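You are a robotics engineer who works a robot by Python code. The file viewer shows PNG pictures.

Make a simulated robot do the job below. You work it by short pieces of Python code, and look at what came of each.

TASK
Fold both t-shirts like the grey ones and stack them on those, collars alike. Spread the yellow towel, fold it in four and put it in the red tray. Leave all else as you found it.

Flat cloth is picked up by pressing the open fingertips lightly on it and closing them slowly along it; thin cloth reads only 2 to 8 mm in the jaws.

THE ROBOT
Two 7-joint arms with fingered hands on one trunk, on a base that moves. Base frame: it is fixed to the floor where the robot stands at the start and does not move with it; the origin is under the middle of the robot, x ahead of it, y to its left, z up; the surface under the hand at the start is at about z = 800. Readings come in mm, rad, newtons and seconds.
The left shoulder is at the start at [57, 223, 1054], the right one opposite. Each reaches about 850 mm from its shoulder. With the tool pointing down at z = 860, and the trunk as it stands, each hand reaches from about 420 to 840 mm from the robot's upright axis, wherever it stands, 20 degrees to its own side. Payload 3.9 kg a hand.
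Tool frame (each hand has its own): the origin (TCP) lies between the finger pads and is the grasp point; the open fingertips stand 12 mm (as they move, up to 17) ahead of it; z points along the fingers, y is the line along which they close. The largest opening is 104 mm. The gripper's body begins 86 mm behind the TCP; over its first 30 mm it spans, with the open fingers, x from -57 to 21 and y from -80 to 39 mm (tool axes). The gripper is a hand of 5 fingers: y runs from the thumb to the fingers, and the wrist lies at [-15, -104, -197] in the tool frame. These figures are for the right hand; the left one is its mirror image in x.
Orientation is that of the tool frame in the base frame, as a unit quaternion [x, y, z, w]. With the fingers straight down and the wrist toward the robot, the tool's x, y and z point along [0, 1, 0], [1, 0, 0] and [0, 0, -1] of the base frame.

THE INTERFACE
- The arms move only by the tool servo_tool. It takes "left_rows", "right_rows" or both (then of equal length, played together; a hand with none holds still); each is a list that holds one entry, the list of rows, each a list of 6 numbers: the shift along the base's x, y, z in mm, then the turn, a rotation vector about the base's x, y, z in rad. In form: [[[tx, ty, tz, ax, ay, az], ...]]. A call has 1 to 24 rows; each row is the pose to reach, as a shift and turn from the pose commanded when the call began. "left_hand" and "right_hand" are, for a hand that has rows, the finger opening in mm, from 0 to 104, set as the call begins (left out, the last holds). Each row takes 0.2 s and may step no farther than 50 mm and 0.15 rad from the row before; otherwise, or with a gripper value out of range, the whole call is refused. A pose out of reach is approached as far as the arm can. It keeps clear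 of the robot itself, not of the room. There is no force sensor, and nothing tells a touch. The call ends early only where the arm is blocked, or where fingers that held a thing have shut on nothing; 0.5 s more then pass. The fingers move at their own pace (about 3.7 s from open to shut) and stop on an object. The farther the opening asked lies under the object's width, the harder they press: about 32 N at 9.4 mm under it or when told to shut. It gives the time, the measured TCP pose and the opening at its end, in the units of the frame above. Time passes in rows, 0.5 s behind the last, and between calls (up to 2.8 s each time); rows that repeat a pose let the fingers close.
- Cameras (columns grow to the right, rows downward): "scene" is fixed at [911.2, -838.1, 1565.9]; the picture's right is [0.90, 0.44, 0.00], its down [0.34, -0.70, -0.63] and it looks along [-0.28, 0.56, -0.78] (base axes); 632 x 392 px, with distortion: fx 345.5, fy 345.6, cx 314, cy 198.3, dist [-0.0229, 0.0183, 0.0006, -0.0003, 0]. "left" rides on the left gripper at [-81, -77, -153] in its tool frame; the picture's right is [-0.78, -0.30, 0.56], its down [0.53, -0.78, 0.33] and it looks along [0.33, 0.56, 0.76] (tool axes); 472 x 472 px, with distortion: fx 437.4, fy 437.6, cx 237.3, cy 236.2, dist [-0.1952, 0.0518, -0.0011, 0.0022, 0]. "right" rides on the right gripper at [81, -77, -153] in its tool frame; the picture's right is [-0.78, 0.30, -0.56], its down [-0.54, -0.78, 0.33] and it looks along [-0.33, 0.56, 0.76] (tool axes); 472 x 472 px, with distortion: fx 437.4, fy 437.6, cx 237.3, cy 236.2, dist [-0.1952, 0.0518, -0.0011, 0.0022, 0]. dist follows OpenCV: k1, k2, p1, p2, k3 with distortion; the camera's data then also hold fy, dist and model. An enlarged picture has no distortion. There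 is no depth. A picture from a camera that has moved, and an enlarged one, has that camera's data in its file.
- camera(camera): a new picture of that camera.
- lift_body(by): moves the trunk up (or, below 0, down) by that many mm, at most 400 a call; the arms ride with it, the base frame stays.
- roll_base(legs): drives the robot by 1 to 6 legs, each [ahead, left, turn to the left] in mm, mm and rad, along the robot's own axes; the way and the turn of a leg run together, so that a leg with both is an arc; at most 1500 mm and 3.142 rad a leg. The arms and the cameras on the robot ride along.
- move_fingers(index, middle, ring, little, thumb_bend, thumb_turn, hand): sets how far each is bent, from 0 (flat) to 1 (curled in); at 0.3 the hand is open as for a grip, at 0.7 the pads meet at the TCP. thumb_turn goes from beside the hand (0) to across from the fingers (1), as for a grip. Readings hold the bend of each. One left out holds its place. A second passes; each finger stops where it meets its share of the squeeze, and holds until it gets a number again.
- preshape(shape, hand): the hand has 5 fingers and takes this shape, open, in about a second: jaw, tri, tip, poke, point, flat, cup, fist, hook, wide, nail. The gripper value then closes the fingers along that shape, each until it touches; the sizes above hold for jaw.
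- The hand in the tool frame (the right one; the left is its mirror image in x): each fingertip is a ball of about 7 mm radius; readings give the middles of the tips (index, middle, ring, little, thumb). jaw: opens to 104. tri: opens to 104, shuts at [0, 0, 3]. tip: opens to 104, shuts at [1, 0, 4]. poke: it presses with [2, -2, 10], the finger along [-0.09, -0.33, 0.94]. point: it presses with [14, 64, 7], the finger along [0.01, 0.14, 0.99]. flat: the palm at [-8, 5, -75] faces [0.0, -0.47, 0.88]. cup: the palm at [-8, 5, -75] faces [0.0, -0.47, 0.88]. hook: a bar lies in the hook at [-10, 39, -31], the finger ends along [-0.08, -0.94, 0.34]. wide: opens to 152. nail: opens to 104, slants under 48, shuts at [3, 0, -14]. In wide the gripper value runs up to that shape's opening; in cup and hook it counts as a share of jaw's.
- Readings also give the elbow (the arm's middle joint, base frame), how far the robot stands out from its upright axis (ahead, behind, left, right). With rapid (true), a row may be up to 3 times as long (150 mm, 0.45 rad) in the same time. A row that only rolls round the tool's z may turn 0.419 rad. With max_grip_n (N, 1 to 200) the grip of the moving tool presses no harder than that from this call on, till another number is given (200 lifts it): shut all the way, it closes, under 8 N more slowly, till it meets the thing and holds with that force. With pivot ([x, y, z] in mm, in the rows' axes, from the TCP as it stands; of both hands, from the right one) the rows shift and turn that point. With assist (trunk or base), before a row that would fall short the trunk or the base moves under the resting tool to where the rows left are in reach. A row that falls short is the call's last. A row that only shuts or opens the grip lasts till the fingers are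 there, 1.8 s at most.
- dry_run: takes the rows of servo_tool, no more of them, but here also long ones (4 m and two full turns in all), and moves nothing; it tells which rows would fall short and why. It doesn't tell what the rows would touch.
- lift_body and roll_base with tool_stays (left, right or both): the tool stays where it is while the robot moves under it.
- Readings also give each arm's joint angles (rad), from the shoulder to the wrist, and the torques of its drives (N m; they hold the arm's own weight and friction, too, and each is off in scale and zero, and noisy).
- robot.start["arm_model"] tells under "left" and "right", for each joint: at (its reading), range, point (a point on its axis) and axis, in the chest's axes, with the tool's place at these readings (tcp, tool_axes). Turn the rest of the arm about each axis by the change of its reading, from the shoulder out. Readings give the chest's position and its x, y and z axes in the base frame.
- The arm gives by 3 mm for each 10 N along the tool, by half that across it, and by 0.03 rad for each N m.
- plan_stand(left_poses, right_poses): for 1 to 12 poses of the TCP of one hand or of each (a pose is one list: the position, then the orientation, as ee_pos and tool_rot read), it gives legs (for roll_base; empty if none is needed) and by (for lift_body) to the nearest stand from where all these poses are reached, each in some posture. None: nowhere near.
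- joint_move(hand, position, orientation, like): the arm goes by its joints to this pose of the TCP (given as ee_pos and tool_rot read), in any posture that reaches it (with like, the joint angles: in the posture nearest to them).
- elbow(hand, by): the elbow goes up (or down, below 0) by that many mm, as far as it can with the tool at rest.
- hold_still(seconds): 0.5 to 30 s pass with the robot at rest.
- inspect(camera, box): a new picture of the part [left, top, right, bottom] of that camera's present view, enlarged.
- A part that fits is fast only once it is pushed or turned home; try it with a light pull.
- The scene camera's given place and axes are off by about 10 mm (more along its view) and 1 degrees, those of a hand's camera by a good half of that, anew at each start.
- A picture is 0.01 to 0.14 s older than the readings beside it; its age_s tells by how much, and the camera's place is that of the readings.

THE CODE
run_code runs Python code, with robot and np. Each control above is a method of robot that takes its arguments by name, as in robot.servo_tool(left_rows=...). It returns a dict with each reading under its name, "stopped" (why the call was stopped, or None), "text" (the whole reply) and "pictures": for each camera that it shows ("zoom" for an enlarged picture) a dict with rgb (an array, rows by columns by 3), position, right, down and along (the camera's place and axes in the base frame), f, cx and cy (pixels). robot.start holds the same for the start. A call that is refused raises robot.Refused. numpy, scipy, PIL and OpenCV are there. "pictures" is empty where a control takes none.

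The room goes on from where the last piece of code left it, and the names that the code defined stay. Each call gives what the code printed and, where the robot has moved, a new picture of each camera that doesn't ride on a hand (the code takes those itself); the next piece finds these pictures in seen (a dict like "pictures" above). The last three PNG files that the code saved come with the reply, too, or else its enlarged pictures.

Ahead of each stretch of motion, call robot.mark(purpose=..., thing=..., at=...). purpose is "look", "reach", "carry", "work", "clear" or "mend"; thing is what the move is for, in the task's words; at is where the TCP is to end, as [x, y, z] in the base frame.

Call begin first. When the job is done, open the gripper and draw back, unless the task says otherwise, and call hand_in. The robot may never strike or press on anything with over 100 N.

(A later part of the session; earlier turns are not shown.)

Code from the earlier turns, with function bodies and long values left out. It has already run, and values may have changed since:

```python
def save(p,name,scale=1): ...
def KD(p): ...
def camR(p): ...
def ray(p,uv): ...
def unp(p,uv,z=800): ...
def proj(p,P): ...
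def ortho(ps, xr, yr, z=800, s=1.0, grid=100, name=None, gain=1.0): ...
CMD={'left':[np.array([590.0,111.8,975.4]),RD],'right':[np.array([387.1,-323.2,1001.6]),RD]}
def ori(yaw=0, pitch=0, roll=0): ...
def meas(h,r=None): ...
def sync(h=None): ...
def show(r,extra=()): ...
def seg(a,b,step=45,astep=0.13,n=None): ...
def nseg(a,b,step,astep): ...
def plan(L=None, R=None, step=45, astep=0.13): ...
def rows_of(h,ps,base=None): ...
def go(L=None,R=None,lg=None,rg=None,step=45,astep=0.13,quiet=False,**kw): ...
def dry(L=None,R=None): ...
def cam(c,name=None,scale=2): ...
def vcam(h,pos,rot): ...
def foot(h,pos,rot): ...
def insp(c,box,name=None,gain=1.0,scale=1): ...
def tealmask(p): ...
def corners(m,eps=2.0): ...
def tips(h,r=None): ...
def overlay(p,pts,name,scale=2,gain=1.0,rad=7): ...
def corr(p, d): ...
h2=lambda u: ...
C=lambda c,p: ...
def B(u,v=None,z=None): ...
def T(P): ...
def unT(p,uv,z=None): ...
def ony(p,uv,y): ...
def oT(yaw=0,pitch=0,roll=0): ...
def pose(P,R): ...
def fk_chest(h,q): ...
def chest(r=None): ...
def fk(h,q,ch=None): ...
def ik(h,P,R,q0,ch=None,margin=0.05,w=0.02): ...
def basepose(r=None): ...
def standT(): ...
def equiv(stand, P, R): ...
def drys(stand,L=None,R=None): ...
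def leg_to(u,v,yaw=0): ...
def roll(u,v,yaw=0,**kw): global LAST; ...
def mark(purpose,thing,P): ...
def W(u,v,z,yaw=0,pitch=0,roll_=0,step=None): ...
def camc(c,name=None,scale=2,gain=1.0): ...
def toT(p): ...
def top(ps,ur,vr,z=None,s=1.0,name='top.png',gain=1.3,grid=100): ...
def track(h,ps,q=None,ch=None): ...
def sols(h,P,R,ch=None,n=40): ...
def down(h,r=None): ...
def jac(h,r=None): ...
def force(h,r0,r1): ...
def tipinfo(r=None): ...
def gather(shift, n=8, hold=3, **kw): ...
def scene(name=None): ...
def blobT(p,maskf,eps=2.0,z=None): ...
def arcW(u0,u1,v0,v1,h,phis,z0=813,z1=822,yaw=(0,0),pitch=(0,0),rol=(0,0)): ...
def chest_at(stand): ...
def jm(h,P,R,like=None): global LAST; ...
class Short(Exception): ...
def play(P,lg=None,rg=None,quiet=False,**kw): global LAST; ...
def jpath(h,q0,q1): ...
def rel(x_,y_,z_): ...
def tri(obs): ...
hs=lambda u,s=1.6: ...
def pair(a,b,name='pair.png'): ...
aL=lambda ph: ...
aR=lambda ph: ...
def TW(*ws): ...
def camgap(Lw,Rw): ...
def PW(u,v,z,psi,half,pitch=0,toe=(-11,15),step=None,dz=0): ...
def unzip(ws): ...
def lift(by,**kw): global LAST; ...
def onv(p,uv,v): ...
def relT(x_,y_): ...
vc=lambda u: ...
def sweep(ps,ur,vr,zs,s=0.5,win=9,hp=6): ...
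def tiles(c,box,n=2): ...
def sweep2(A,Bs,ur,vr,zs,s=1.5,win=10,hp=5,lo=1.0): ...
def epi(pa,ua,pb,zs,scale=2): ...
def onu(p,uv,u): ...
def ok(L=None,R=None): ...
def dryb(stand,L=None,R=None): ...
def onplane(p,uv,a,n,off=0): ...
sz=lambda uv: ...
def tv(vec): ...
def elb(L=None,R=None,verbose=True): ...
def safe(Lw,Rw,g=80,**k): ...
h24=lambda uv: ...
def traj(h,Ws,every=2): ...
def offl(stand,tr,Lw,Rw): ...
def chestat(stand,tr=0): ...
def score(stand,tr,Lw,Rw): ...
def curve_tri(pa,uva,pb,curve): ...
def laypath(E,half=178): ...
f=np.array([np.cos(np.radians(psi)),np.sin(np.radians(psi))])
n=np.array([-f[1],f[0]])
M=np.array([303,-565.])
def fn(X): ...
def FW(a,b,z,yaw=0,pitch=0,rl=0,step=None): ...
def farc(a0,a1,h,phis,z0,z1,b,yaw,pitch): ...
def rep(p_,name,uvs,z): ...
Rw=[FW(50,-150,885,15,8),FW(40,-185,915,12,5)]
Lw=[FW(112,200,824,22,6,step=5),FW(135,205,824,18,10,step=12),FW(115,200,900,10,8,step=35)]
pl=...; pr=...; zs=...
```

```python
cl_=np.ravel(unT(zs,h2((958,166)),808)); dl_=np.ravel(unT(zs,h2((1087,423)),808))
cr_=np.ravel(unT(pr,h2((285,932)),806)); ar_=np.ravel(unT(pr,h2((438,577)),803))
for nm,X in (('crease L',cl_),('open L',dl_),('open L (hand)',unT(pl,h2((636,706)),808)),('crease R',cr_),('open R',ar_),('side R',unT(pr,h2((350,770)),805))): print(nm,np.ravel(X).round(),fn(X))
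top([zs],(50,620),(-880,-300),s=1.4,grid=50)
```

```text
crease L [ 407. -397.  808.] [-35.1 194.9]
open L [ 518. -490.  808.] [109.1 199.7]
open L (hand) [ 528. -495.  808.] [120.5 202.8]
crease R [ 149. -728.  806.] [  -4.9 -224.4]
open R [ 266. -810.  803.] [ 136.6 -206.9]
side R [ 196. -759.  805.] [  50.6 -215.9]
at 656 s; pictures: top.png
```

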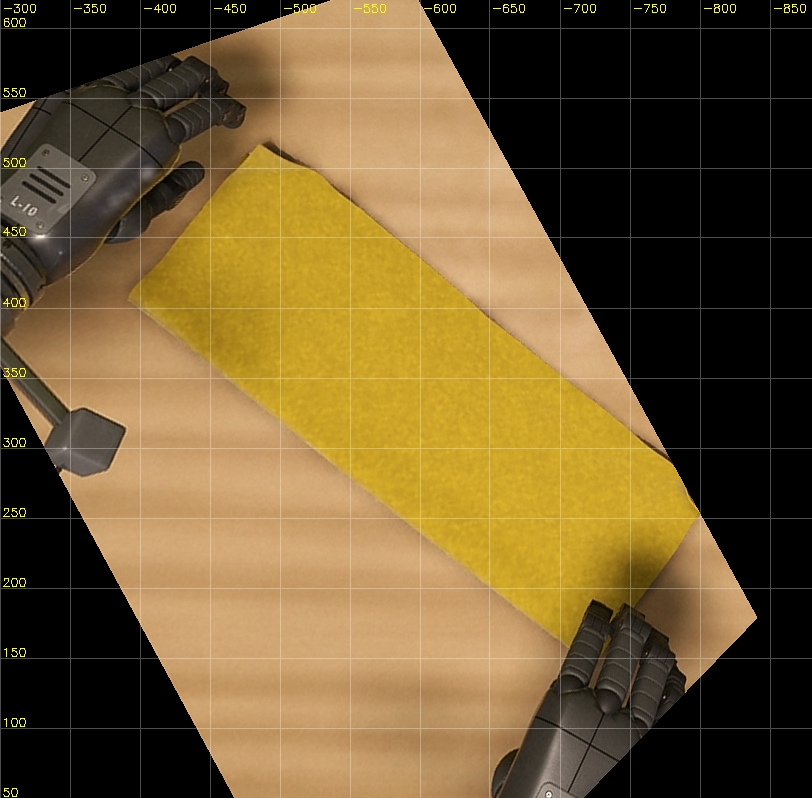

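```python
cR=np.array([149,-728.]); cL=np.array([407,-397.]); g=(cL-cR)/np.linalg.norm(cL-cR); ga=np.degrees(np.arctan2(g[1],g[0])); fo=np.array([g[1],-g[0]])
oR=np.array([262,-806.]); oL=np.array([522,-492.])
print(ga,[(round((X-cR)@g),round((X-cR)@fo)) for X in (cR,cL,oR,oL)])
mid=cR+g*210
def FH(c,z,ang,sep=104,far='left',pl_=0,pr_=0,step=None):
    d=np.array([np.sin(np.radians(ang)),-np.cos(np.radians(ang))]); s=1 if far=='left' else -1
    a=c+s*d*sep/2; b=c-s*d*sep/2
    return W(a[0],a[1],z,ang-180,pl_,0,step),W(b[0],b[1],z,ang,pr_,0,step)
c0=mid+fo*70
Q0={'left':np.array([1.3,0.5,-0.8,1.3,1.7,-1.5,-0.8]),'right':np.array([1.3,0.5,-0.8,1.3,1.7,-1.5,-0.8])}
res=[]
for far in ('left','right'):
  Lw,Rw=unzip([FH(c0,810,ga,far=far)])
  for (u,hd) in ((-150,-20),(-165,-30),(-188,-40)):
    for v in (-265,-330,-400,-470,-540):
        for tr in (20,90,170):
            res.append((score((u,v,hd),tr,Lw,Rw),far,u,v,hd,tr))
for r in sorted(res,reverse=True)[:10]: print(r)
```

```text
52.0651461726639 [(0, 0), (420, 0), (8, 137), (415, 149)]
((np.float64(0.53), 929), 'right', -150, -400, -20, 20)
((np.float64(0.51), 922), 'right', -150, -470, -20, 20)
((np.float64(0.49), 974), 'right', -150, -540, -20, 90)
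((np.float64(0.49), 972), 'right', -150, -470, -20, 90)
((np.float64(0.48), 945), 'right', -150, -330, -20, 20)
((np.float64(0.48), 929), 'left', -165, -470, -30, 20)
((np.float64(0.48), 923), 'right', -150, -540, -20, 20)
((np.float64(0.46), 979), 'right', -150, -400, -20, 90)
((np.float64(0.43), 961), 'left', -150, -540, -20, 90)
((np.float64(0.43), 919), 'left', -150, -470, -20, 20)
at 656 s; pictures: none, as the robot has not moved
```

```python
g2=np.array([np.cos(np.radians(60)),np.sin(np.radians(60))]); f2=np.array([g2[1],-g2[0]])
c1=c0+25*g2+25*f2
prof2=[(0,232),(28,208),(95,168),(148,126),(190,82),(218,46),(232,26)]
path=[FH(c0,812,ga,far='right'),FH(c0+10*g2,930,56,far='right')]+[FH(c1-x*g2,800+h,60,far='right',pl_=-8*x/232,pr_=15*x/232) for x,h in prof2]
Lw,Rw=unzip(path)
Qs={'left':np.array([1.5,0.5,-1.0,1.6,0.9,-1.65,0.8]),'right':np.array([1.5,0.5,-1.0,1.6,0.9,-1.65,0.8])}
Qf=Q0
pc=c1-127*g2-50*f2
Lp,Rp=unzip([PW(*pc,812,-30,84,0,(-25,25))])
res=[]
for (u,hd) in ((-150,-20),(-165,-28),(-185,-28)):
  for v in (-420,-470,-520):
    for tr in (50,90,130,170):
        Q0=Qf; a=score((u,v,hd),tr,Lw,Rw); Q0=Qs; b=score((u,v,hd),tr,Lp,Rp)
        res.append((min(a[0],b[0]),a,b,u,v,hd,tr))
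for r in sorted(res,reverse=True)[:8]: print(r)
Q0=Qs
Lt,Rt=unzip([PW(655,-1300,965,0,84,32,(-25,25)),PW(490,-1300,840,0,84,25,(-25,25))])
print(camgap(Lt,Rt),camgap(Lp,Rp),camgap(Lw,Rw))
res=[(score((u,v,hd),tr,Lt,Rt),u,v,hd,tr) for u in (-140,-160) for v in (-1120,-1160) for hd in (0,-10,-20) for tr in (20,60,90,130)]
for r in sorted(res,reverse=True)[:10]: print(r)
```

```text
(np.float64(0.37), (np.float64(0.37), 996), (np.float64(0.48), 1010), -150, -520, -20, 130)
(np.float64(0.35), (np.float64(0.35), 1029), (np.float64(0.6), 1040), -150, -520, -20, 170)
(np.float64(0.32), (np.float64(0.32), 973), (np.float64(0.39), 979), -150, -470, -20, 90)
(np.float64(0.31), (np.float64(0.31), 965), (np.float64(0.37), 980), -150, -520, -20, 90)
(np.float64(0.29), (np.float64(0.29), 1003), (np.float64(0.5), 1009), -150, -470, -20, 130)
(np.float64(0.29), (np.float64(0.29), 943), (np.float64(0.3), 950), -150, -470, -20, 50)
(np.float64(0.26), (np.float64(0.26), 935), (np.float64(0.28), 952), -150, -520, -20, 50)
(np.float64(0.25), (np.float64(0.25), 1035), (np.float64(0.62), 1040), -150, -470, -20, 170)
[145, 135] [86] [186, 186, 186, 188, 192, 196, 199, 200, 201]
((np.float64(0.28), 914), -140, -1160, 0, 20)
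((np.float64(0.23), 941), -140, -1160, 0, 60)
((np.float64(0.21), 921), -140, -1120, 0, 20)
((np.float64(0.19), 910), -140, -1160, -10, 20)
((np.float64(0.17), 924), -160, -1160, 0, 20)
((np.float64(0.16), 964), -140, -1160, 0, 90)
((np.float64(0.13), 950), -140, -1120, 0, 60)
((np.float64(0.12), 912), -140, -1120, -10, 20)
((np.float64(0.04), 934), -140, -1160, -10, 60)
((-1, 0), -140, -1120, 0, 130)
at 656 s; pictures: none, as the robot has not moved
```

```python
S2=(-152,-515,-20)
wl,wr=FH(c0,890,ga,far='right',sep=112)
Lw=[equiv(S2,T(wl[0]),wl[1])]; Rw=[equiv(S2,T(wr[0]),wr[1])]
print(T(Lw[0][0]),T(Rw[0][0]))
traj('left',Lw); traj('right',Rw); P=plan(Lw,Rw); print(camgap(P['left'],P['right']))
def handpts(h,p_,R_):
    s=1 if h=='right' else -1
    pts=[(6,28,3,8),(-11,28,3,8),(-28,29,0,8),(-43,28,-17,8),(0,-28,2,8),(6,45,-25,10),(-11,45,-25,10),(-28,45,-28,10),(-45,42,-42,10),(5,35,-70,12),(-12,35,-72,12),(-29,33,-72,12),(-46,30,-78,12),(3,-42,-25,10),(8,-50,-60,15),(5,-45,-95,18),(-18,-15,-100,38),(-15,-55,-145,40),(-15,-104,-197,55),(81,-77,-153,26),(45,-85,-170,14)]
    a=np.array(pts,float); return p_+R_.apply(a[:,:3]*[s,1,1]),a[:,3]
def handgap(Ls,Rs):
    out=[]
    for a,b in zip(Ls,Rs):
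        pa_,ra=handpts('left',*a[:2]); pb_,rb=handpts('right',*b[:2])
        out.append(round(float((np.linalg.norm(pa_[:,None]-pb_[None],axis=2)-ra[:,None]-rb[None]).min())))
    return out
print(handgap(P['left'],P['right'])); print(handgap(*unzip(path))); print(safe(Lw,Rw))
```

```text
[ 202.66 -474.41  890.  ] [ 261.32 -569.82  890.  ]
[ 502. -492.  899.] [ 0.96  0.55 -0.87  1.13  0.61 -0.92  0.5 ] 1077
[ 462. -490.  898.] [ 0.92  0.63 -0.9   1.26  0.8  -0.88  0.26] 1076
[ 422. -487.  897.] [ 0.91  0.68 -0.92  1.35  1.01 -0.87 -0.01] 1079
[ 382. -485.  896.] [ 0.9   0.71 -0.95  1.4   1.21 -0.9  -0.29] 1081
[ 342. -483.  894.] [ 0.9   0.72 -0.96  1.44  1.37 -0.97 -0.55] 1081
[ 303. -480.  893.] [ 0.91  0.7  -0.98  1.46  1.49 -1.08 -0.76] 1080
[ 263. -478.  892.] [ 0.93  0.66 -1.01  1.48  1.57 -1.19 -0.94] 1078
[ 223. -476.  891.] [ 0.95  0.61 -1.05  1.49  1.62 -1.31 -1.09] 1077
[ 203. -474.  890.] [ 0.96  0.58 -1.08  1.5   1.64 -1.36 -1.16] 1076
[ 215. -712.  912.] [ 1.5   0.47 -1.87  1.45  0.86 -0.75  1.09] 1204
[ 226. -676.  907.] [ 1.52  0.42 -1.91  1.41  1.03 -0.62  0.81] 1208
[ 238. -641.  901.] [ 1.53  0.36 -1.95  1.35  1.32 -0.52  0.42] 1211
[ 250. -605.  896.] [ 1.49  0.28 -1.9   1.25  1.63 -0.54 -0.07] 1198
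[ 261. -570.  890.] [ 1.41  0.19 -1.78  1.11  1.83 -0.68 -0.49] 1175
[237, 227, 221, 216, 214, 213, 213, 213, 214, 214, 213, 212, 209, 204, 198, 190]
[185, 175, 169, 164, 162, 161, 145, 119, 96, 77, 57, 38, 28, 28, 30, 35]
[28, 28, 28, 28, 28, 29, 29, 29, 28]
True
at 656 s; pictures: scene
```

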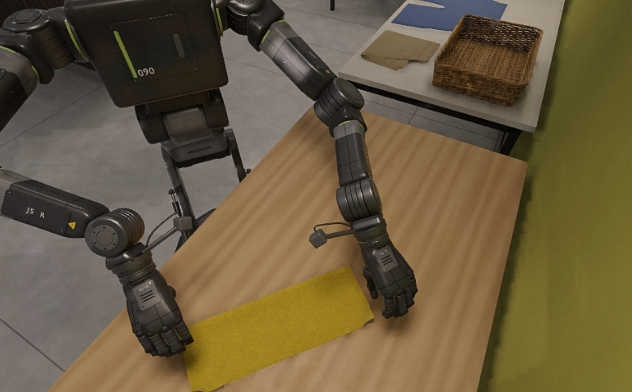

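```python
mark('reach','yellow towel, middle line',(*c0,812))
go(L=Lw,R=Rw,lg=42,rg=42,quiet=True)
roll(*S2)
print([T(CMD[h][0]).round(1) for h in CMD])
pl=camc('left','pl.png',gain=1.3); pr=camc('right','pr.png',gain=1.3)
zs=C('scene',insp('scene',[150,230,410,391],'zs.png',1.3,2))
```

```text
t=662.4 stopped=None
 left pos [668.6, -586.7, 890.2] gap 41.8  elbow [611.0, -246.0, 1073.0] err [0. 0. 0.]
 right pos [752.6, -660.6, 889.5] gap 41.4  elbow [433.0, -881.0, 1170.0] err [0. 0. 0.]
 base [226.9, -508.0, -0.398] chest [210.2, -495.3, 1234.1] trunk [-348.0, 43.0]
stand (array([-155.2, -518. ]), np.float64(-19.45))
[array([ 290.3, -570.7,  890.2]), array([ 378.5, -639.6,  889.5])]
at 662 s; pictures: scene, pl.png, pr.png, zs.png
```

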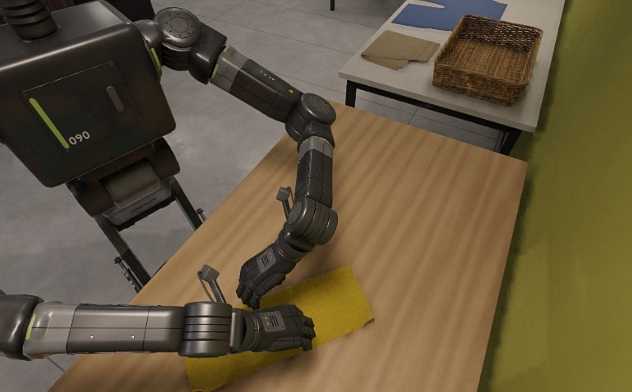

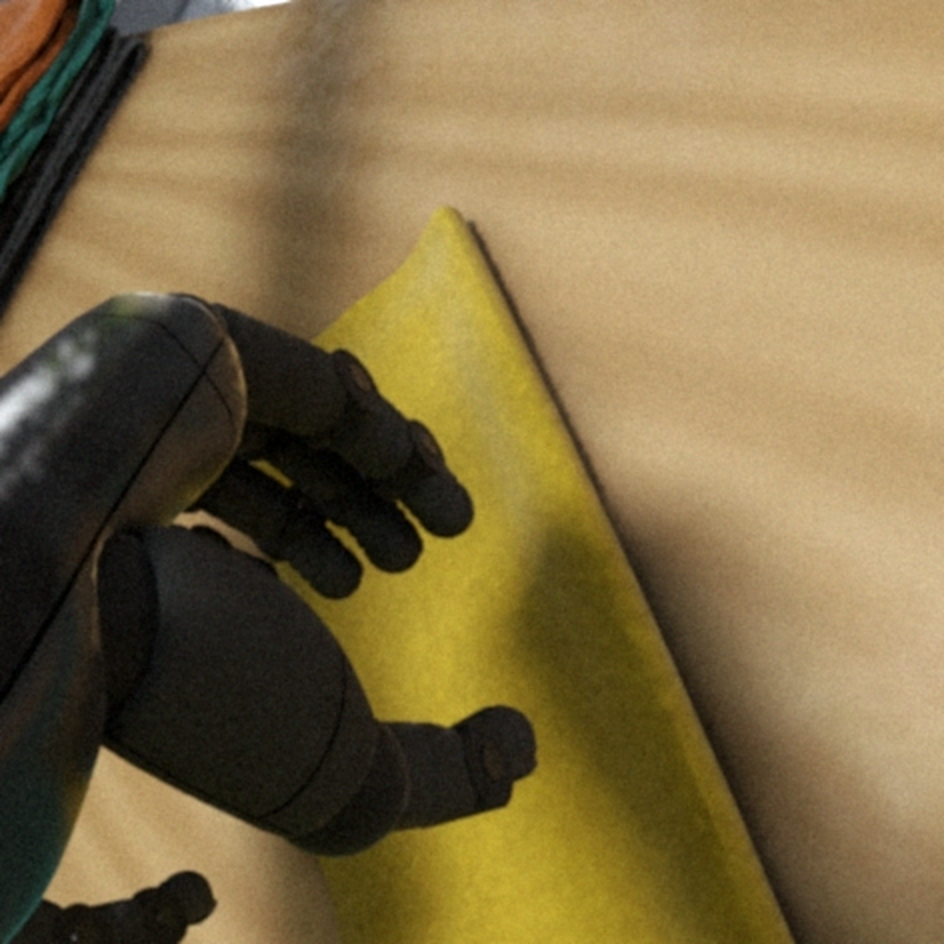

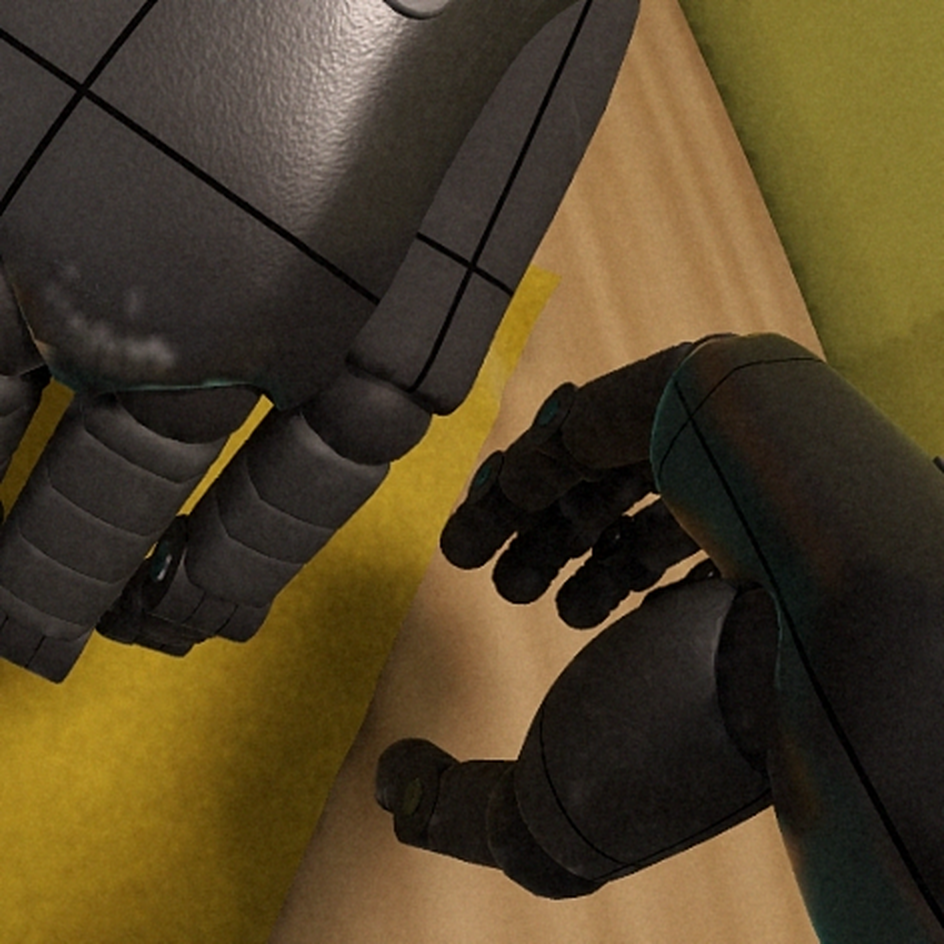

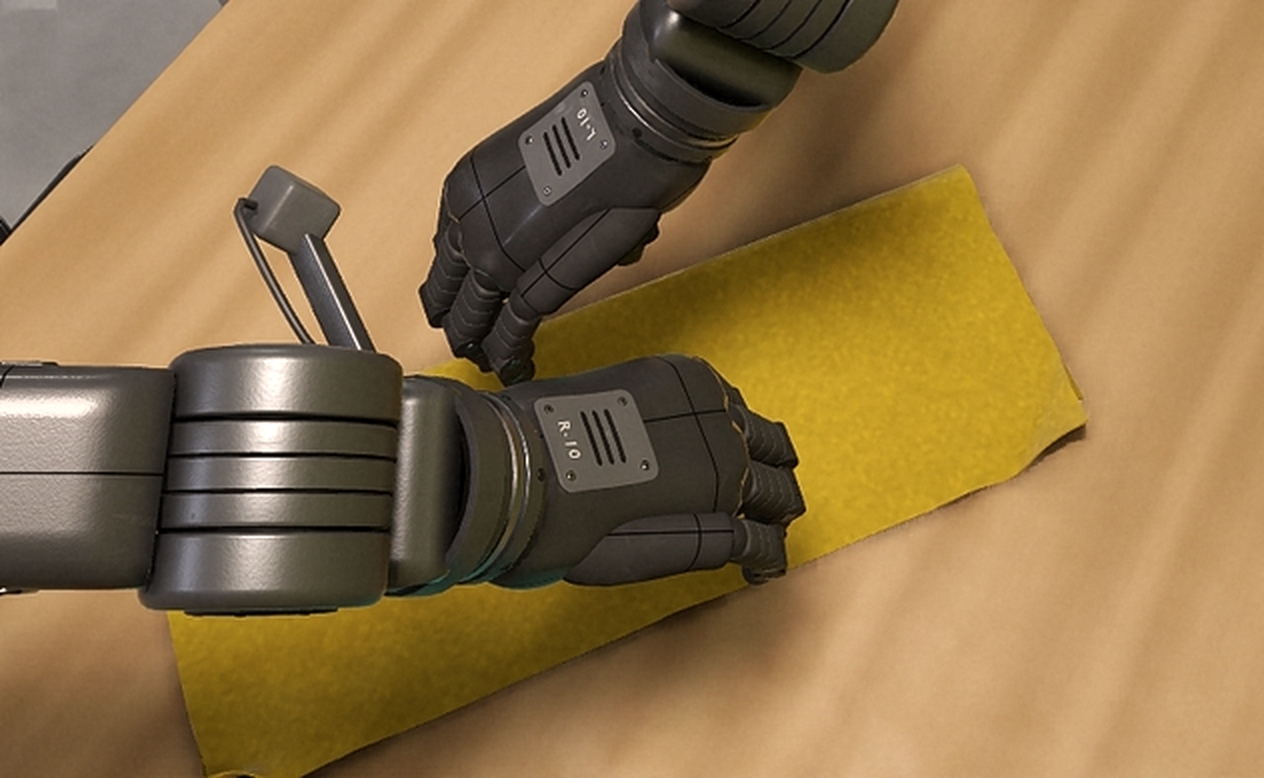

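```python
def gf(X): X=np.ravel(X)[:2]-cR; return (round(float(X@g),1),round(float(X@fo),1))
print('crease R end',gf(unT(pl,h2((447,207)),812)),gf(unT(pl,h2((470,222)),802)),'side',gf(unT(pl,h2((320,335)),805)),gf(unT(pl,h2((390,277)),805)))
print('crease',gf(unT(pl,h2((610,520)),807)),gf(unT(pl,h2((780,915)),807)))
print('D',gf(unT(pr,h2((559,278)),808)),gf(unT(pr,h2((532,265)),805)),'open',gf(unT(pr,h2((400,625)),805)),gf(unT(pr,h2((275,935)),805)))
for uv in [(958,166),(1020,280),(1080,400),(170,620),(203,772)]: print(gf(unT(zs,h2(uv),804)))
print([gf(T(meas(h)[0])) for h in CMD])
```

```text
crease R end (-0.4, 1.8) (4.6, -1.6) side (3.9, 83.3) (3.5, 40.7)
crease (163.2, -3.3) (285.4, -2.0)
D (426.4, 152.4) (425.4, 139.4) open (246.9, 144.5) (145.4, 143.7)
(421.4, -1.8)
(421.0, 67.2)
(418.3, 132.2)
(5.0, 60.0)
(7.5, 125.5)
[(210.9, 14.8), (210.8, 126.6)]
at 662 s; pictures: none, as the robot has not moved
```

```python
c0=cR+g*212.5+fo*68.5
Lw,Rw=unzip([FH(c0,836,ga,far='right',sep=104),FH(c0,811.5,ga,far='right',sep=104,step=12)])
if safe(Lw,Rw):
    go(L=Lw,R=Rw,step=30,quiet=True); tipinfo()
    gather({'left':0,'right':0},n=7,hold=3); tipinfo()
    pl=camc('left','pl.png',gain=1.5); pr=camc('right','pr.png',gain=1.5)
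    zs=C('scene',insp('scene',[150,230,410,391],'zs.png',1.3,2))
```

```text
left tcp [ 292.6 -572.1  814.2] tips z [804.  802.9 806.6 819.9 803.9] bend [0.55, 0.54, 0.54, 0.54, 0.54, 1.0] gap 41.8 tq [11.92, 2.26, 4.01, 1.68, 0.17, -0.07, -0.15]
right tcp [ 374.9 -634.5  813.4] tips z [802.2 802.3 806.6 818.1 803.1] bend [0.54, 0.54, 0.54, 0.54, 0.53, 1.0] gap 41.8 tq [16.19, -2.53, 4.32, -0.23, 0.26, 0.3, -0.11]
t=668.4 stopped=None
 left pos [671.4, -588.0, 813.8] gap 0.0  elbow [595.0, -259.0, 1045.0] err [ 0.5 -1.3  2.3]
 right pos [749.3, -654.4, 813.6] gap 0.0  elbow [430.0, -856.0, 1119.0] err [0.2 0.9 2.1]
 base [226.9, -507.9, -0.398] chest [209.2, -495.2, 1234.1] trunk [-348.0, 43.0]
left tcp [ 293.2 -571.8  813.8] tips z [803.2 802.  805.9 819.4 803.1] bend [0.7, 0.71, 0.71, 0.72, 0.7, 1.0] gap 0.0 tq [12.4, 2.79, 3.89, 2.33, 0.27, -0.29, 0.07]
right tcp [ 374.8 -633.6  813.6] tips z [803.  802.9 806.6 818.9 803.9] bend [0.7, 0.71, 0.72, 0.72, 0.69, 1.0] gap 0.0 tq [16.54, -1.29, 4.05, -0.48, -0.02, 0.31, -0.14]
at 668 s; pictures: scene, pl.png, pr.png, zs.png
```

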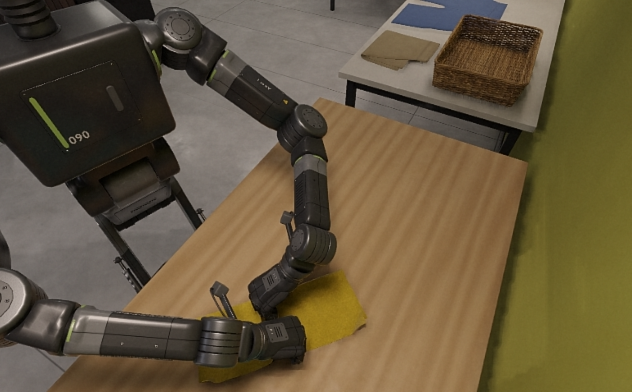

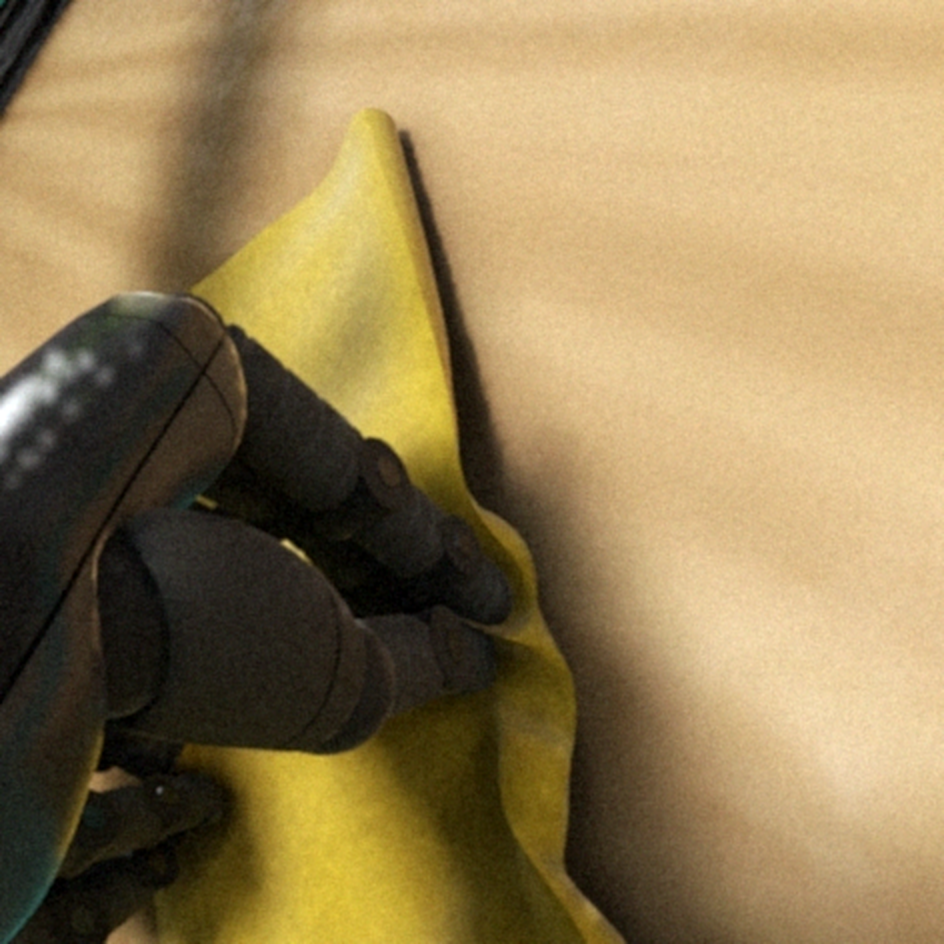

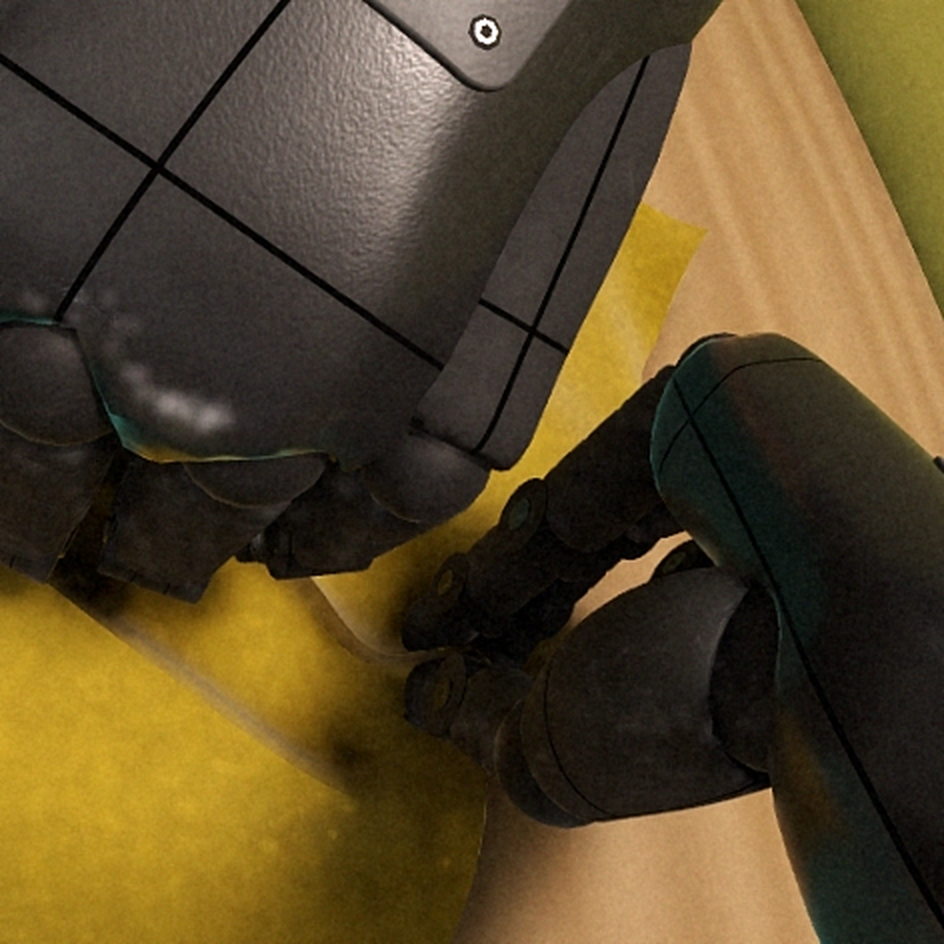

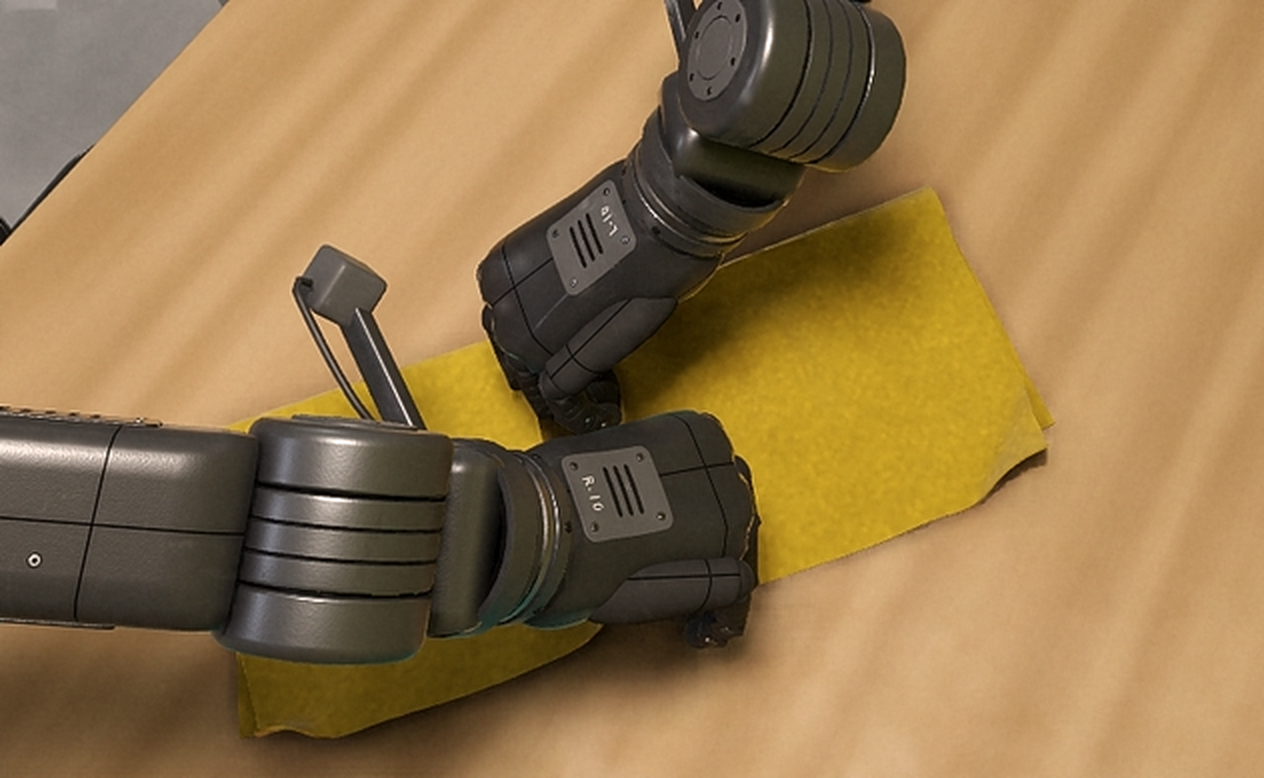

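```python
for nm,uv in [('crease L',(932,187)),('C',(1055,424)),('D',(1046,448)),('B',(241,738)),('A',(256,733))]: print(nm,gf(unT(zs,h2(uv),804)))
print(gf(unT(pl,h2((402,132)),802)))
Lw,Rw=unzip([FH(c0,880,ga+2,far='right',sep=104)])
if safe(Lw,Rw):
    mark('work','fold the yellow towel in four',(*(c0-207*g2),826))
    go(L=Lw,R=Rw,step=15)
    pl=camc('left','pl.png',gain=1.5); pr=camc('right','pr.png',gain=1.5)
    zs=C('scene',insp('scene',[150,230,410,391],'zs.png',1.5,2))
```

```text
crease L (403.6, 3.7)
C (401.9, 137.6)
D (392.6, 145.8)
B (24.5, 119.0)
A (30.7, 119.6)
(40.5, -13.0)
t=669.9 stopped=None
 left pos [670.7, -588.2, 880.6] gap 0.0  elbow [607.0, -247.0, 1066.0] err [ 0.9 -0.1  0.6]
 right pos [750.1, -653.7, 880.2] gap 0.0  elbow [433.0, -877.0, 1159.0] err [-0.2  0.2  0.2]
 base [226.9, -507.9, -0.398] chest [209.9, -495.3, 1234.1] trunk [-348.0, 43.0]
at 670 s; pictures: scene, pl.png, pr.png, zs.png
```

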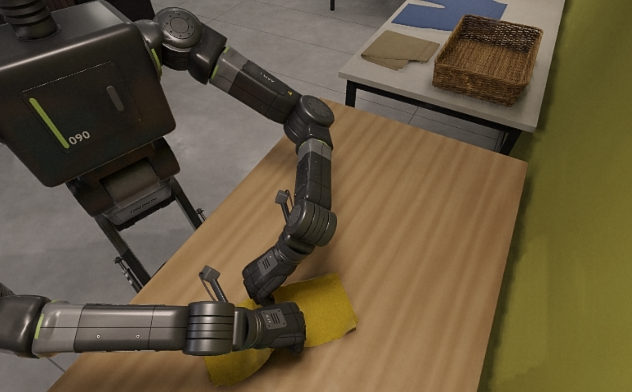

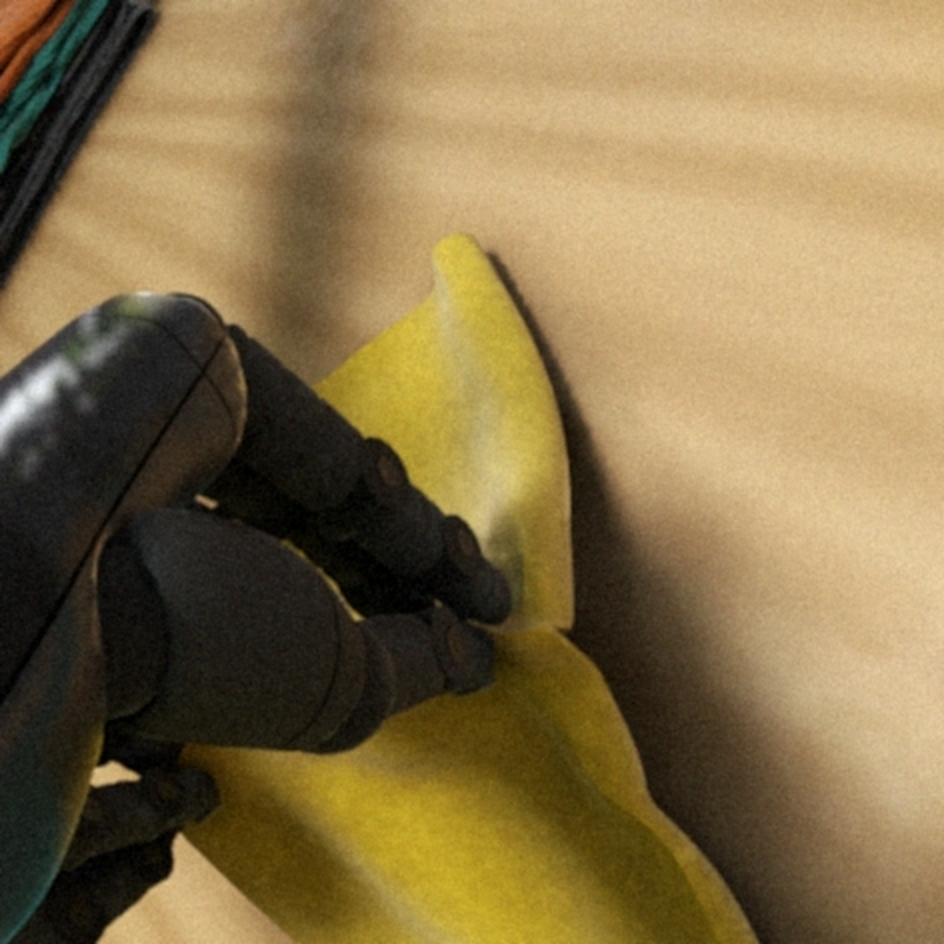

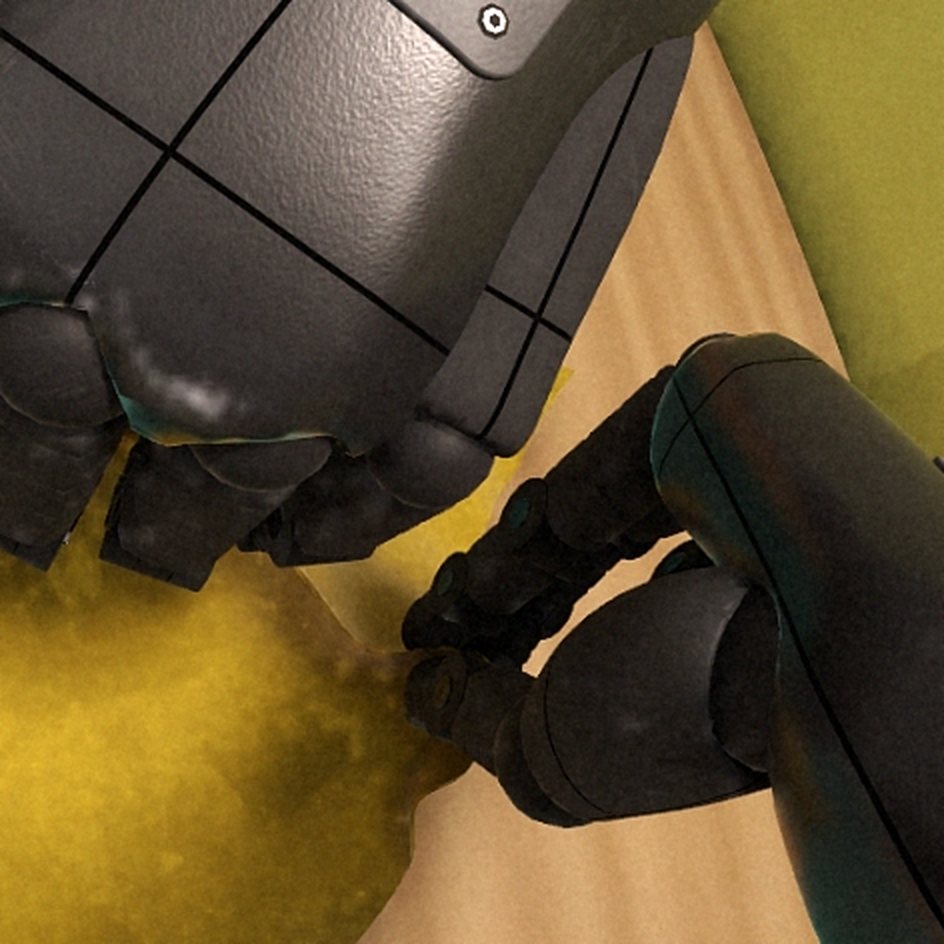

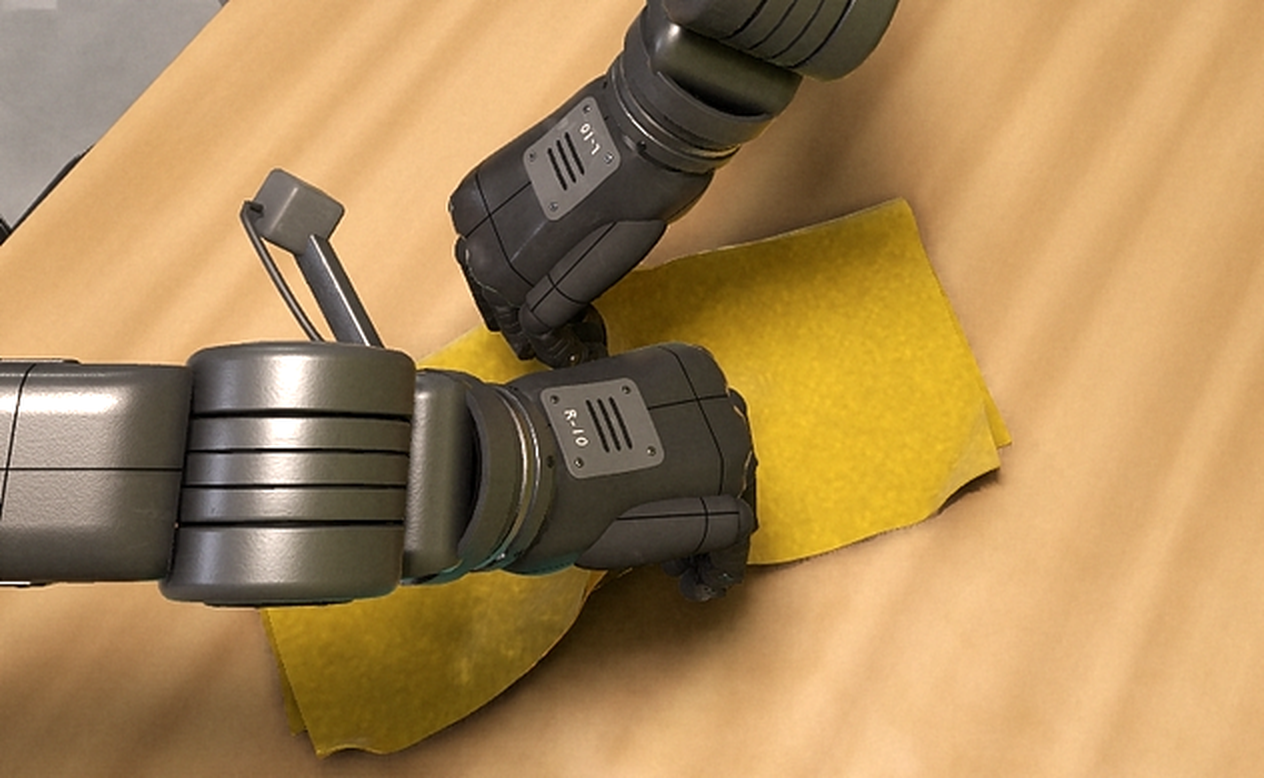

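```python
c1=c0+25*g2+25*f2
Lw,Rw=unzip([FH(c0+8*g2+8*f2,960,57,far='right',sep=106),FH(c1,1034,60,far='right',sep=106)])
if safe(Lw,Rw):
    go(L=Lw,R=Rw,step=22)
    pl=camc('left','pl.png',gain=1.5); pr=camc('right','pr.png',gain=1.5)
    zs=C('scene',insp('scene',[150,200,410,391],'zs.png',1.5,2))
```

```text
t=672.1 stopped=None
 left pos [700.7, -584.0, 1034.2] gap 0.0  elbow [638.0, -249.0, 1133.0] err [0.3 0.7 0.2]
 right pos [788.3, -641.7, 1033.9] gap 0.0  elbow [458.0, -846.0, 1235.0] err [-0.6  1.3 -0.1]
 base [226.9, -507.9, -0.398] chest [210.4, -494.8, 1235.6] trunk [-348.0, 43.0]
at 674 s; pictures: scene, pl.png, pr.png, zs.png
```

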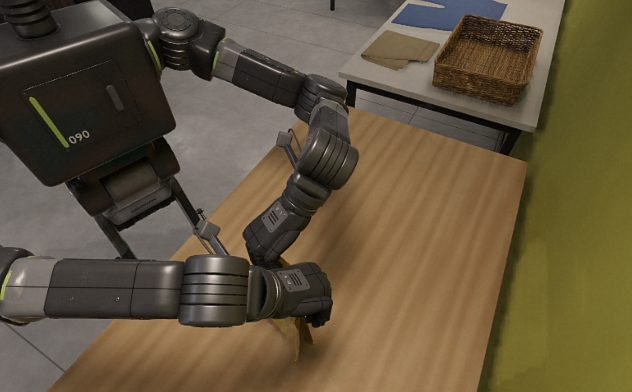

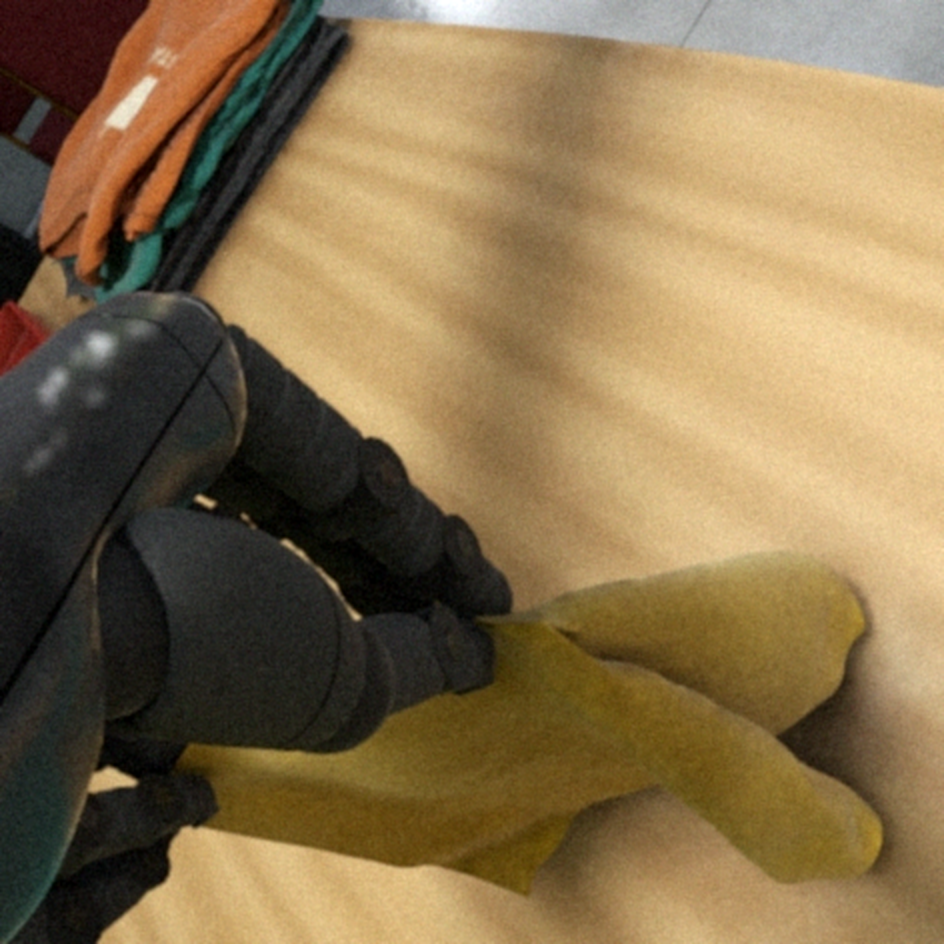

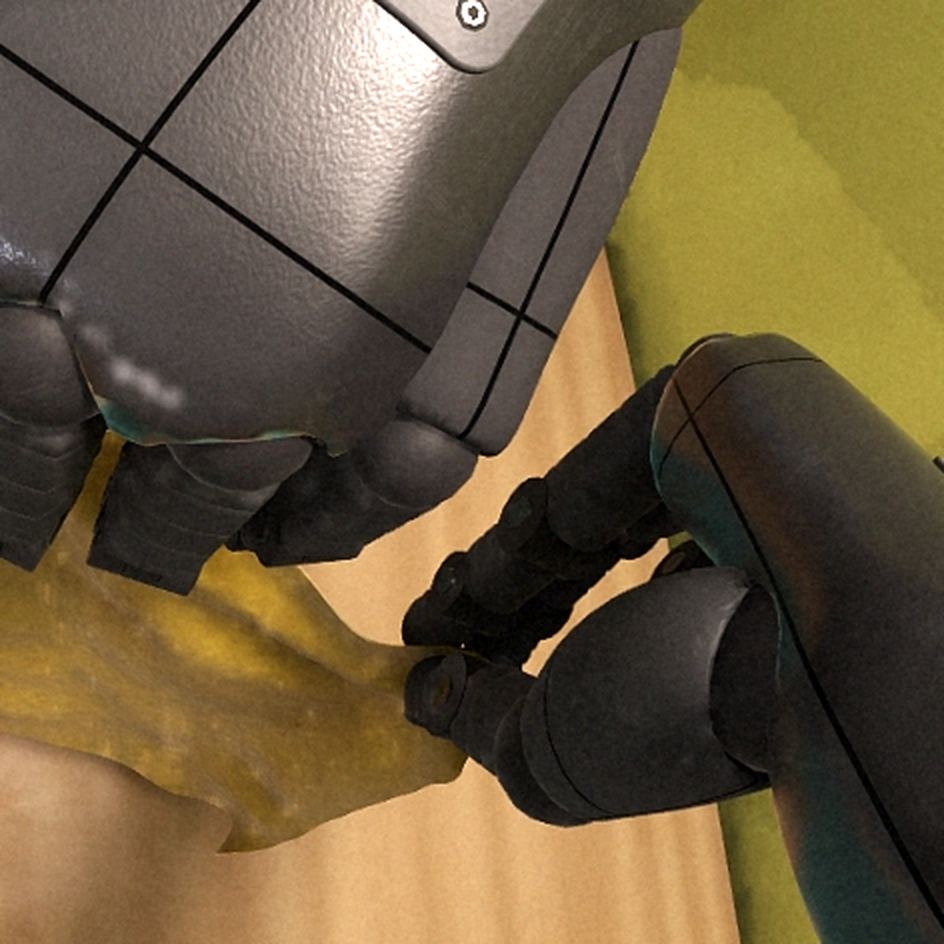

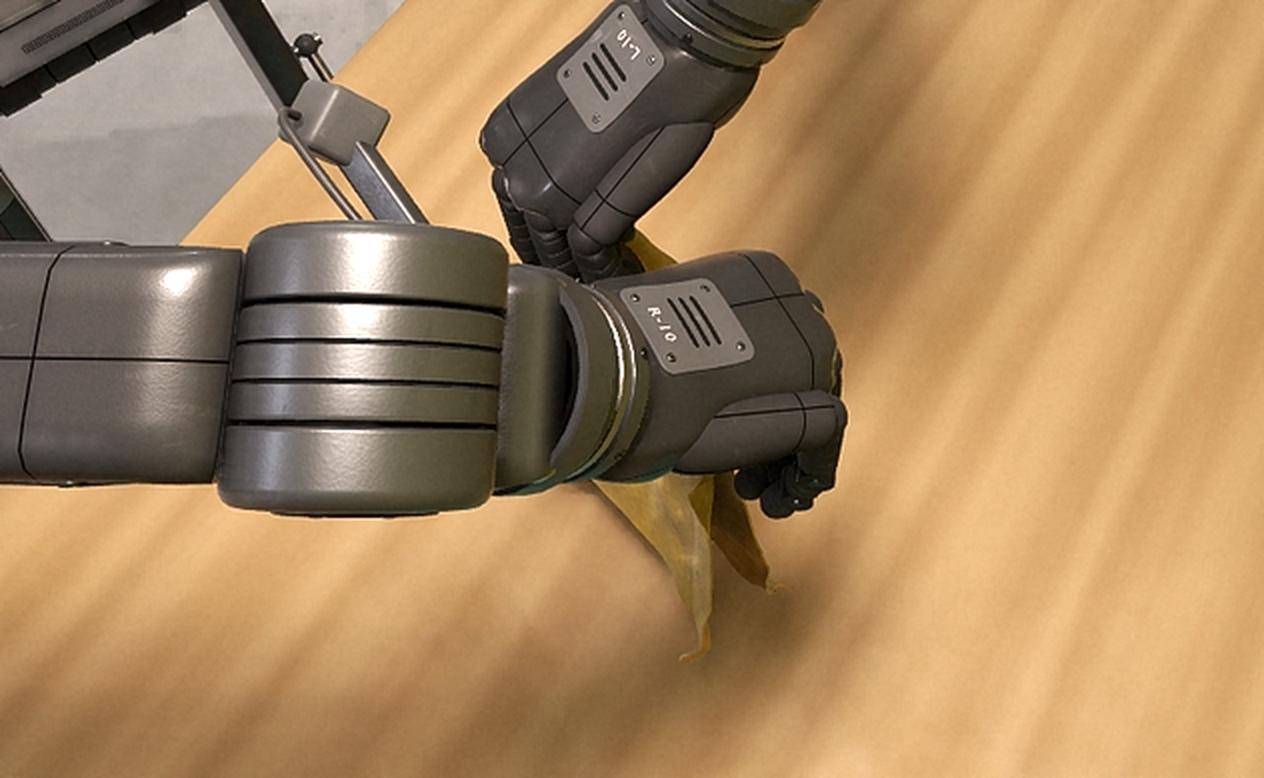

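```python
pl=camc('left'); pr=camc('right')
zc=C('scene',insp('scene',[265,310,335,375],'zc.png',1.5,2))
zl=C('left',insp('left',[230,240,471,471],'zl.png',1.6,2))
zr=C('right',insp('right',[0,260,240,460],'zr.png',1.6,2))
def gf2(X): X=np.ravel(X); d=X[:2]-c1; return (round(float(d@g2)),round(float(d@f2)),round(float(X[2])))
X=tri([(pr,h2((218,852))),(zs,h2((680,660)))]); print('A',gf2(X[0]),X[1])
X=tri([(pl,h2((528,895))),(zs,h2((790,588)))]); print('D',gf2(X[0]),X[1])
for z in (805,830,850): print(z,gf2(unT(pl,h2((865,620)),z)),gf2(unT(pl,h2((882,840)),z)))
```

```text
A (-41, 74, 852) [0.9, 0.9]
D (25, 68, 829) [1.2, 1.2]
805 (-21, -112, 805) (62, -77, 805)
830 (-14, -114, 830) (63, -81, 830)
850 (-9, -115, 850) (64, -84, 850)
at 674 s; pictures: zc.png, zl.png, zr.png
```

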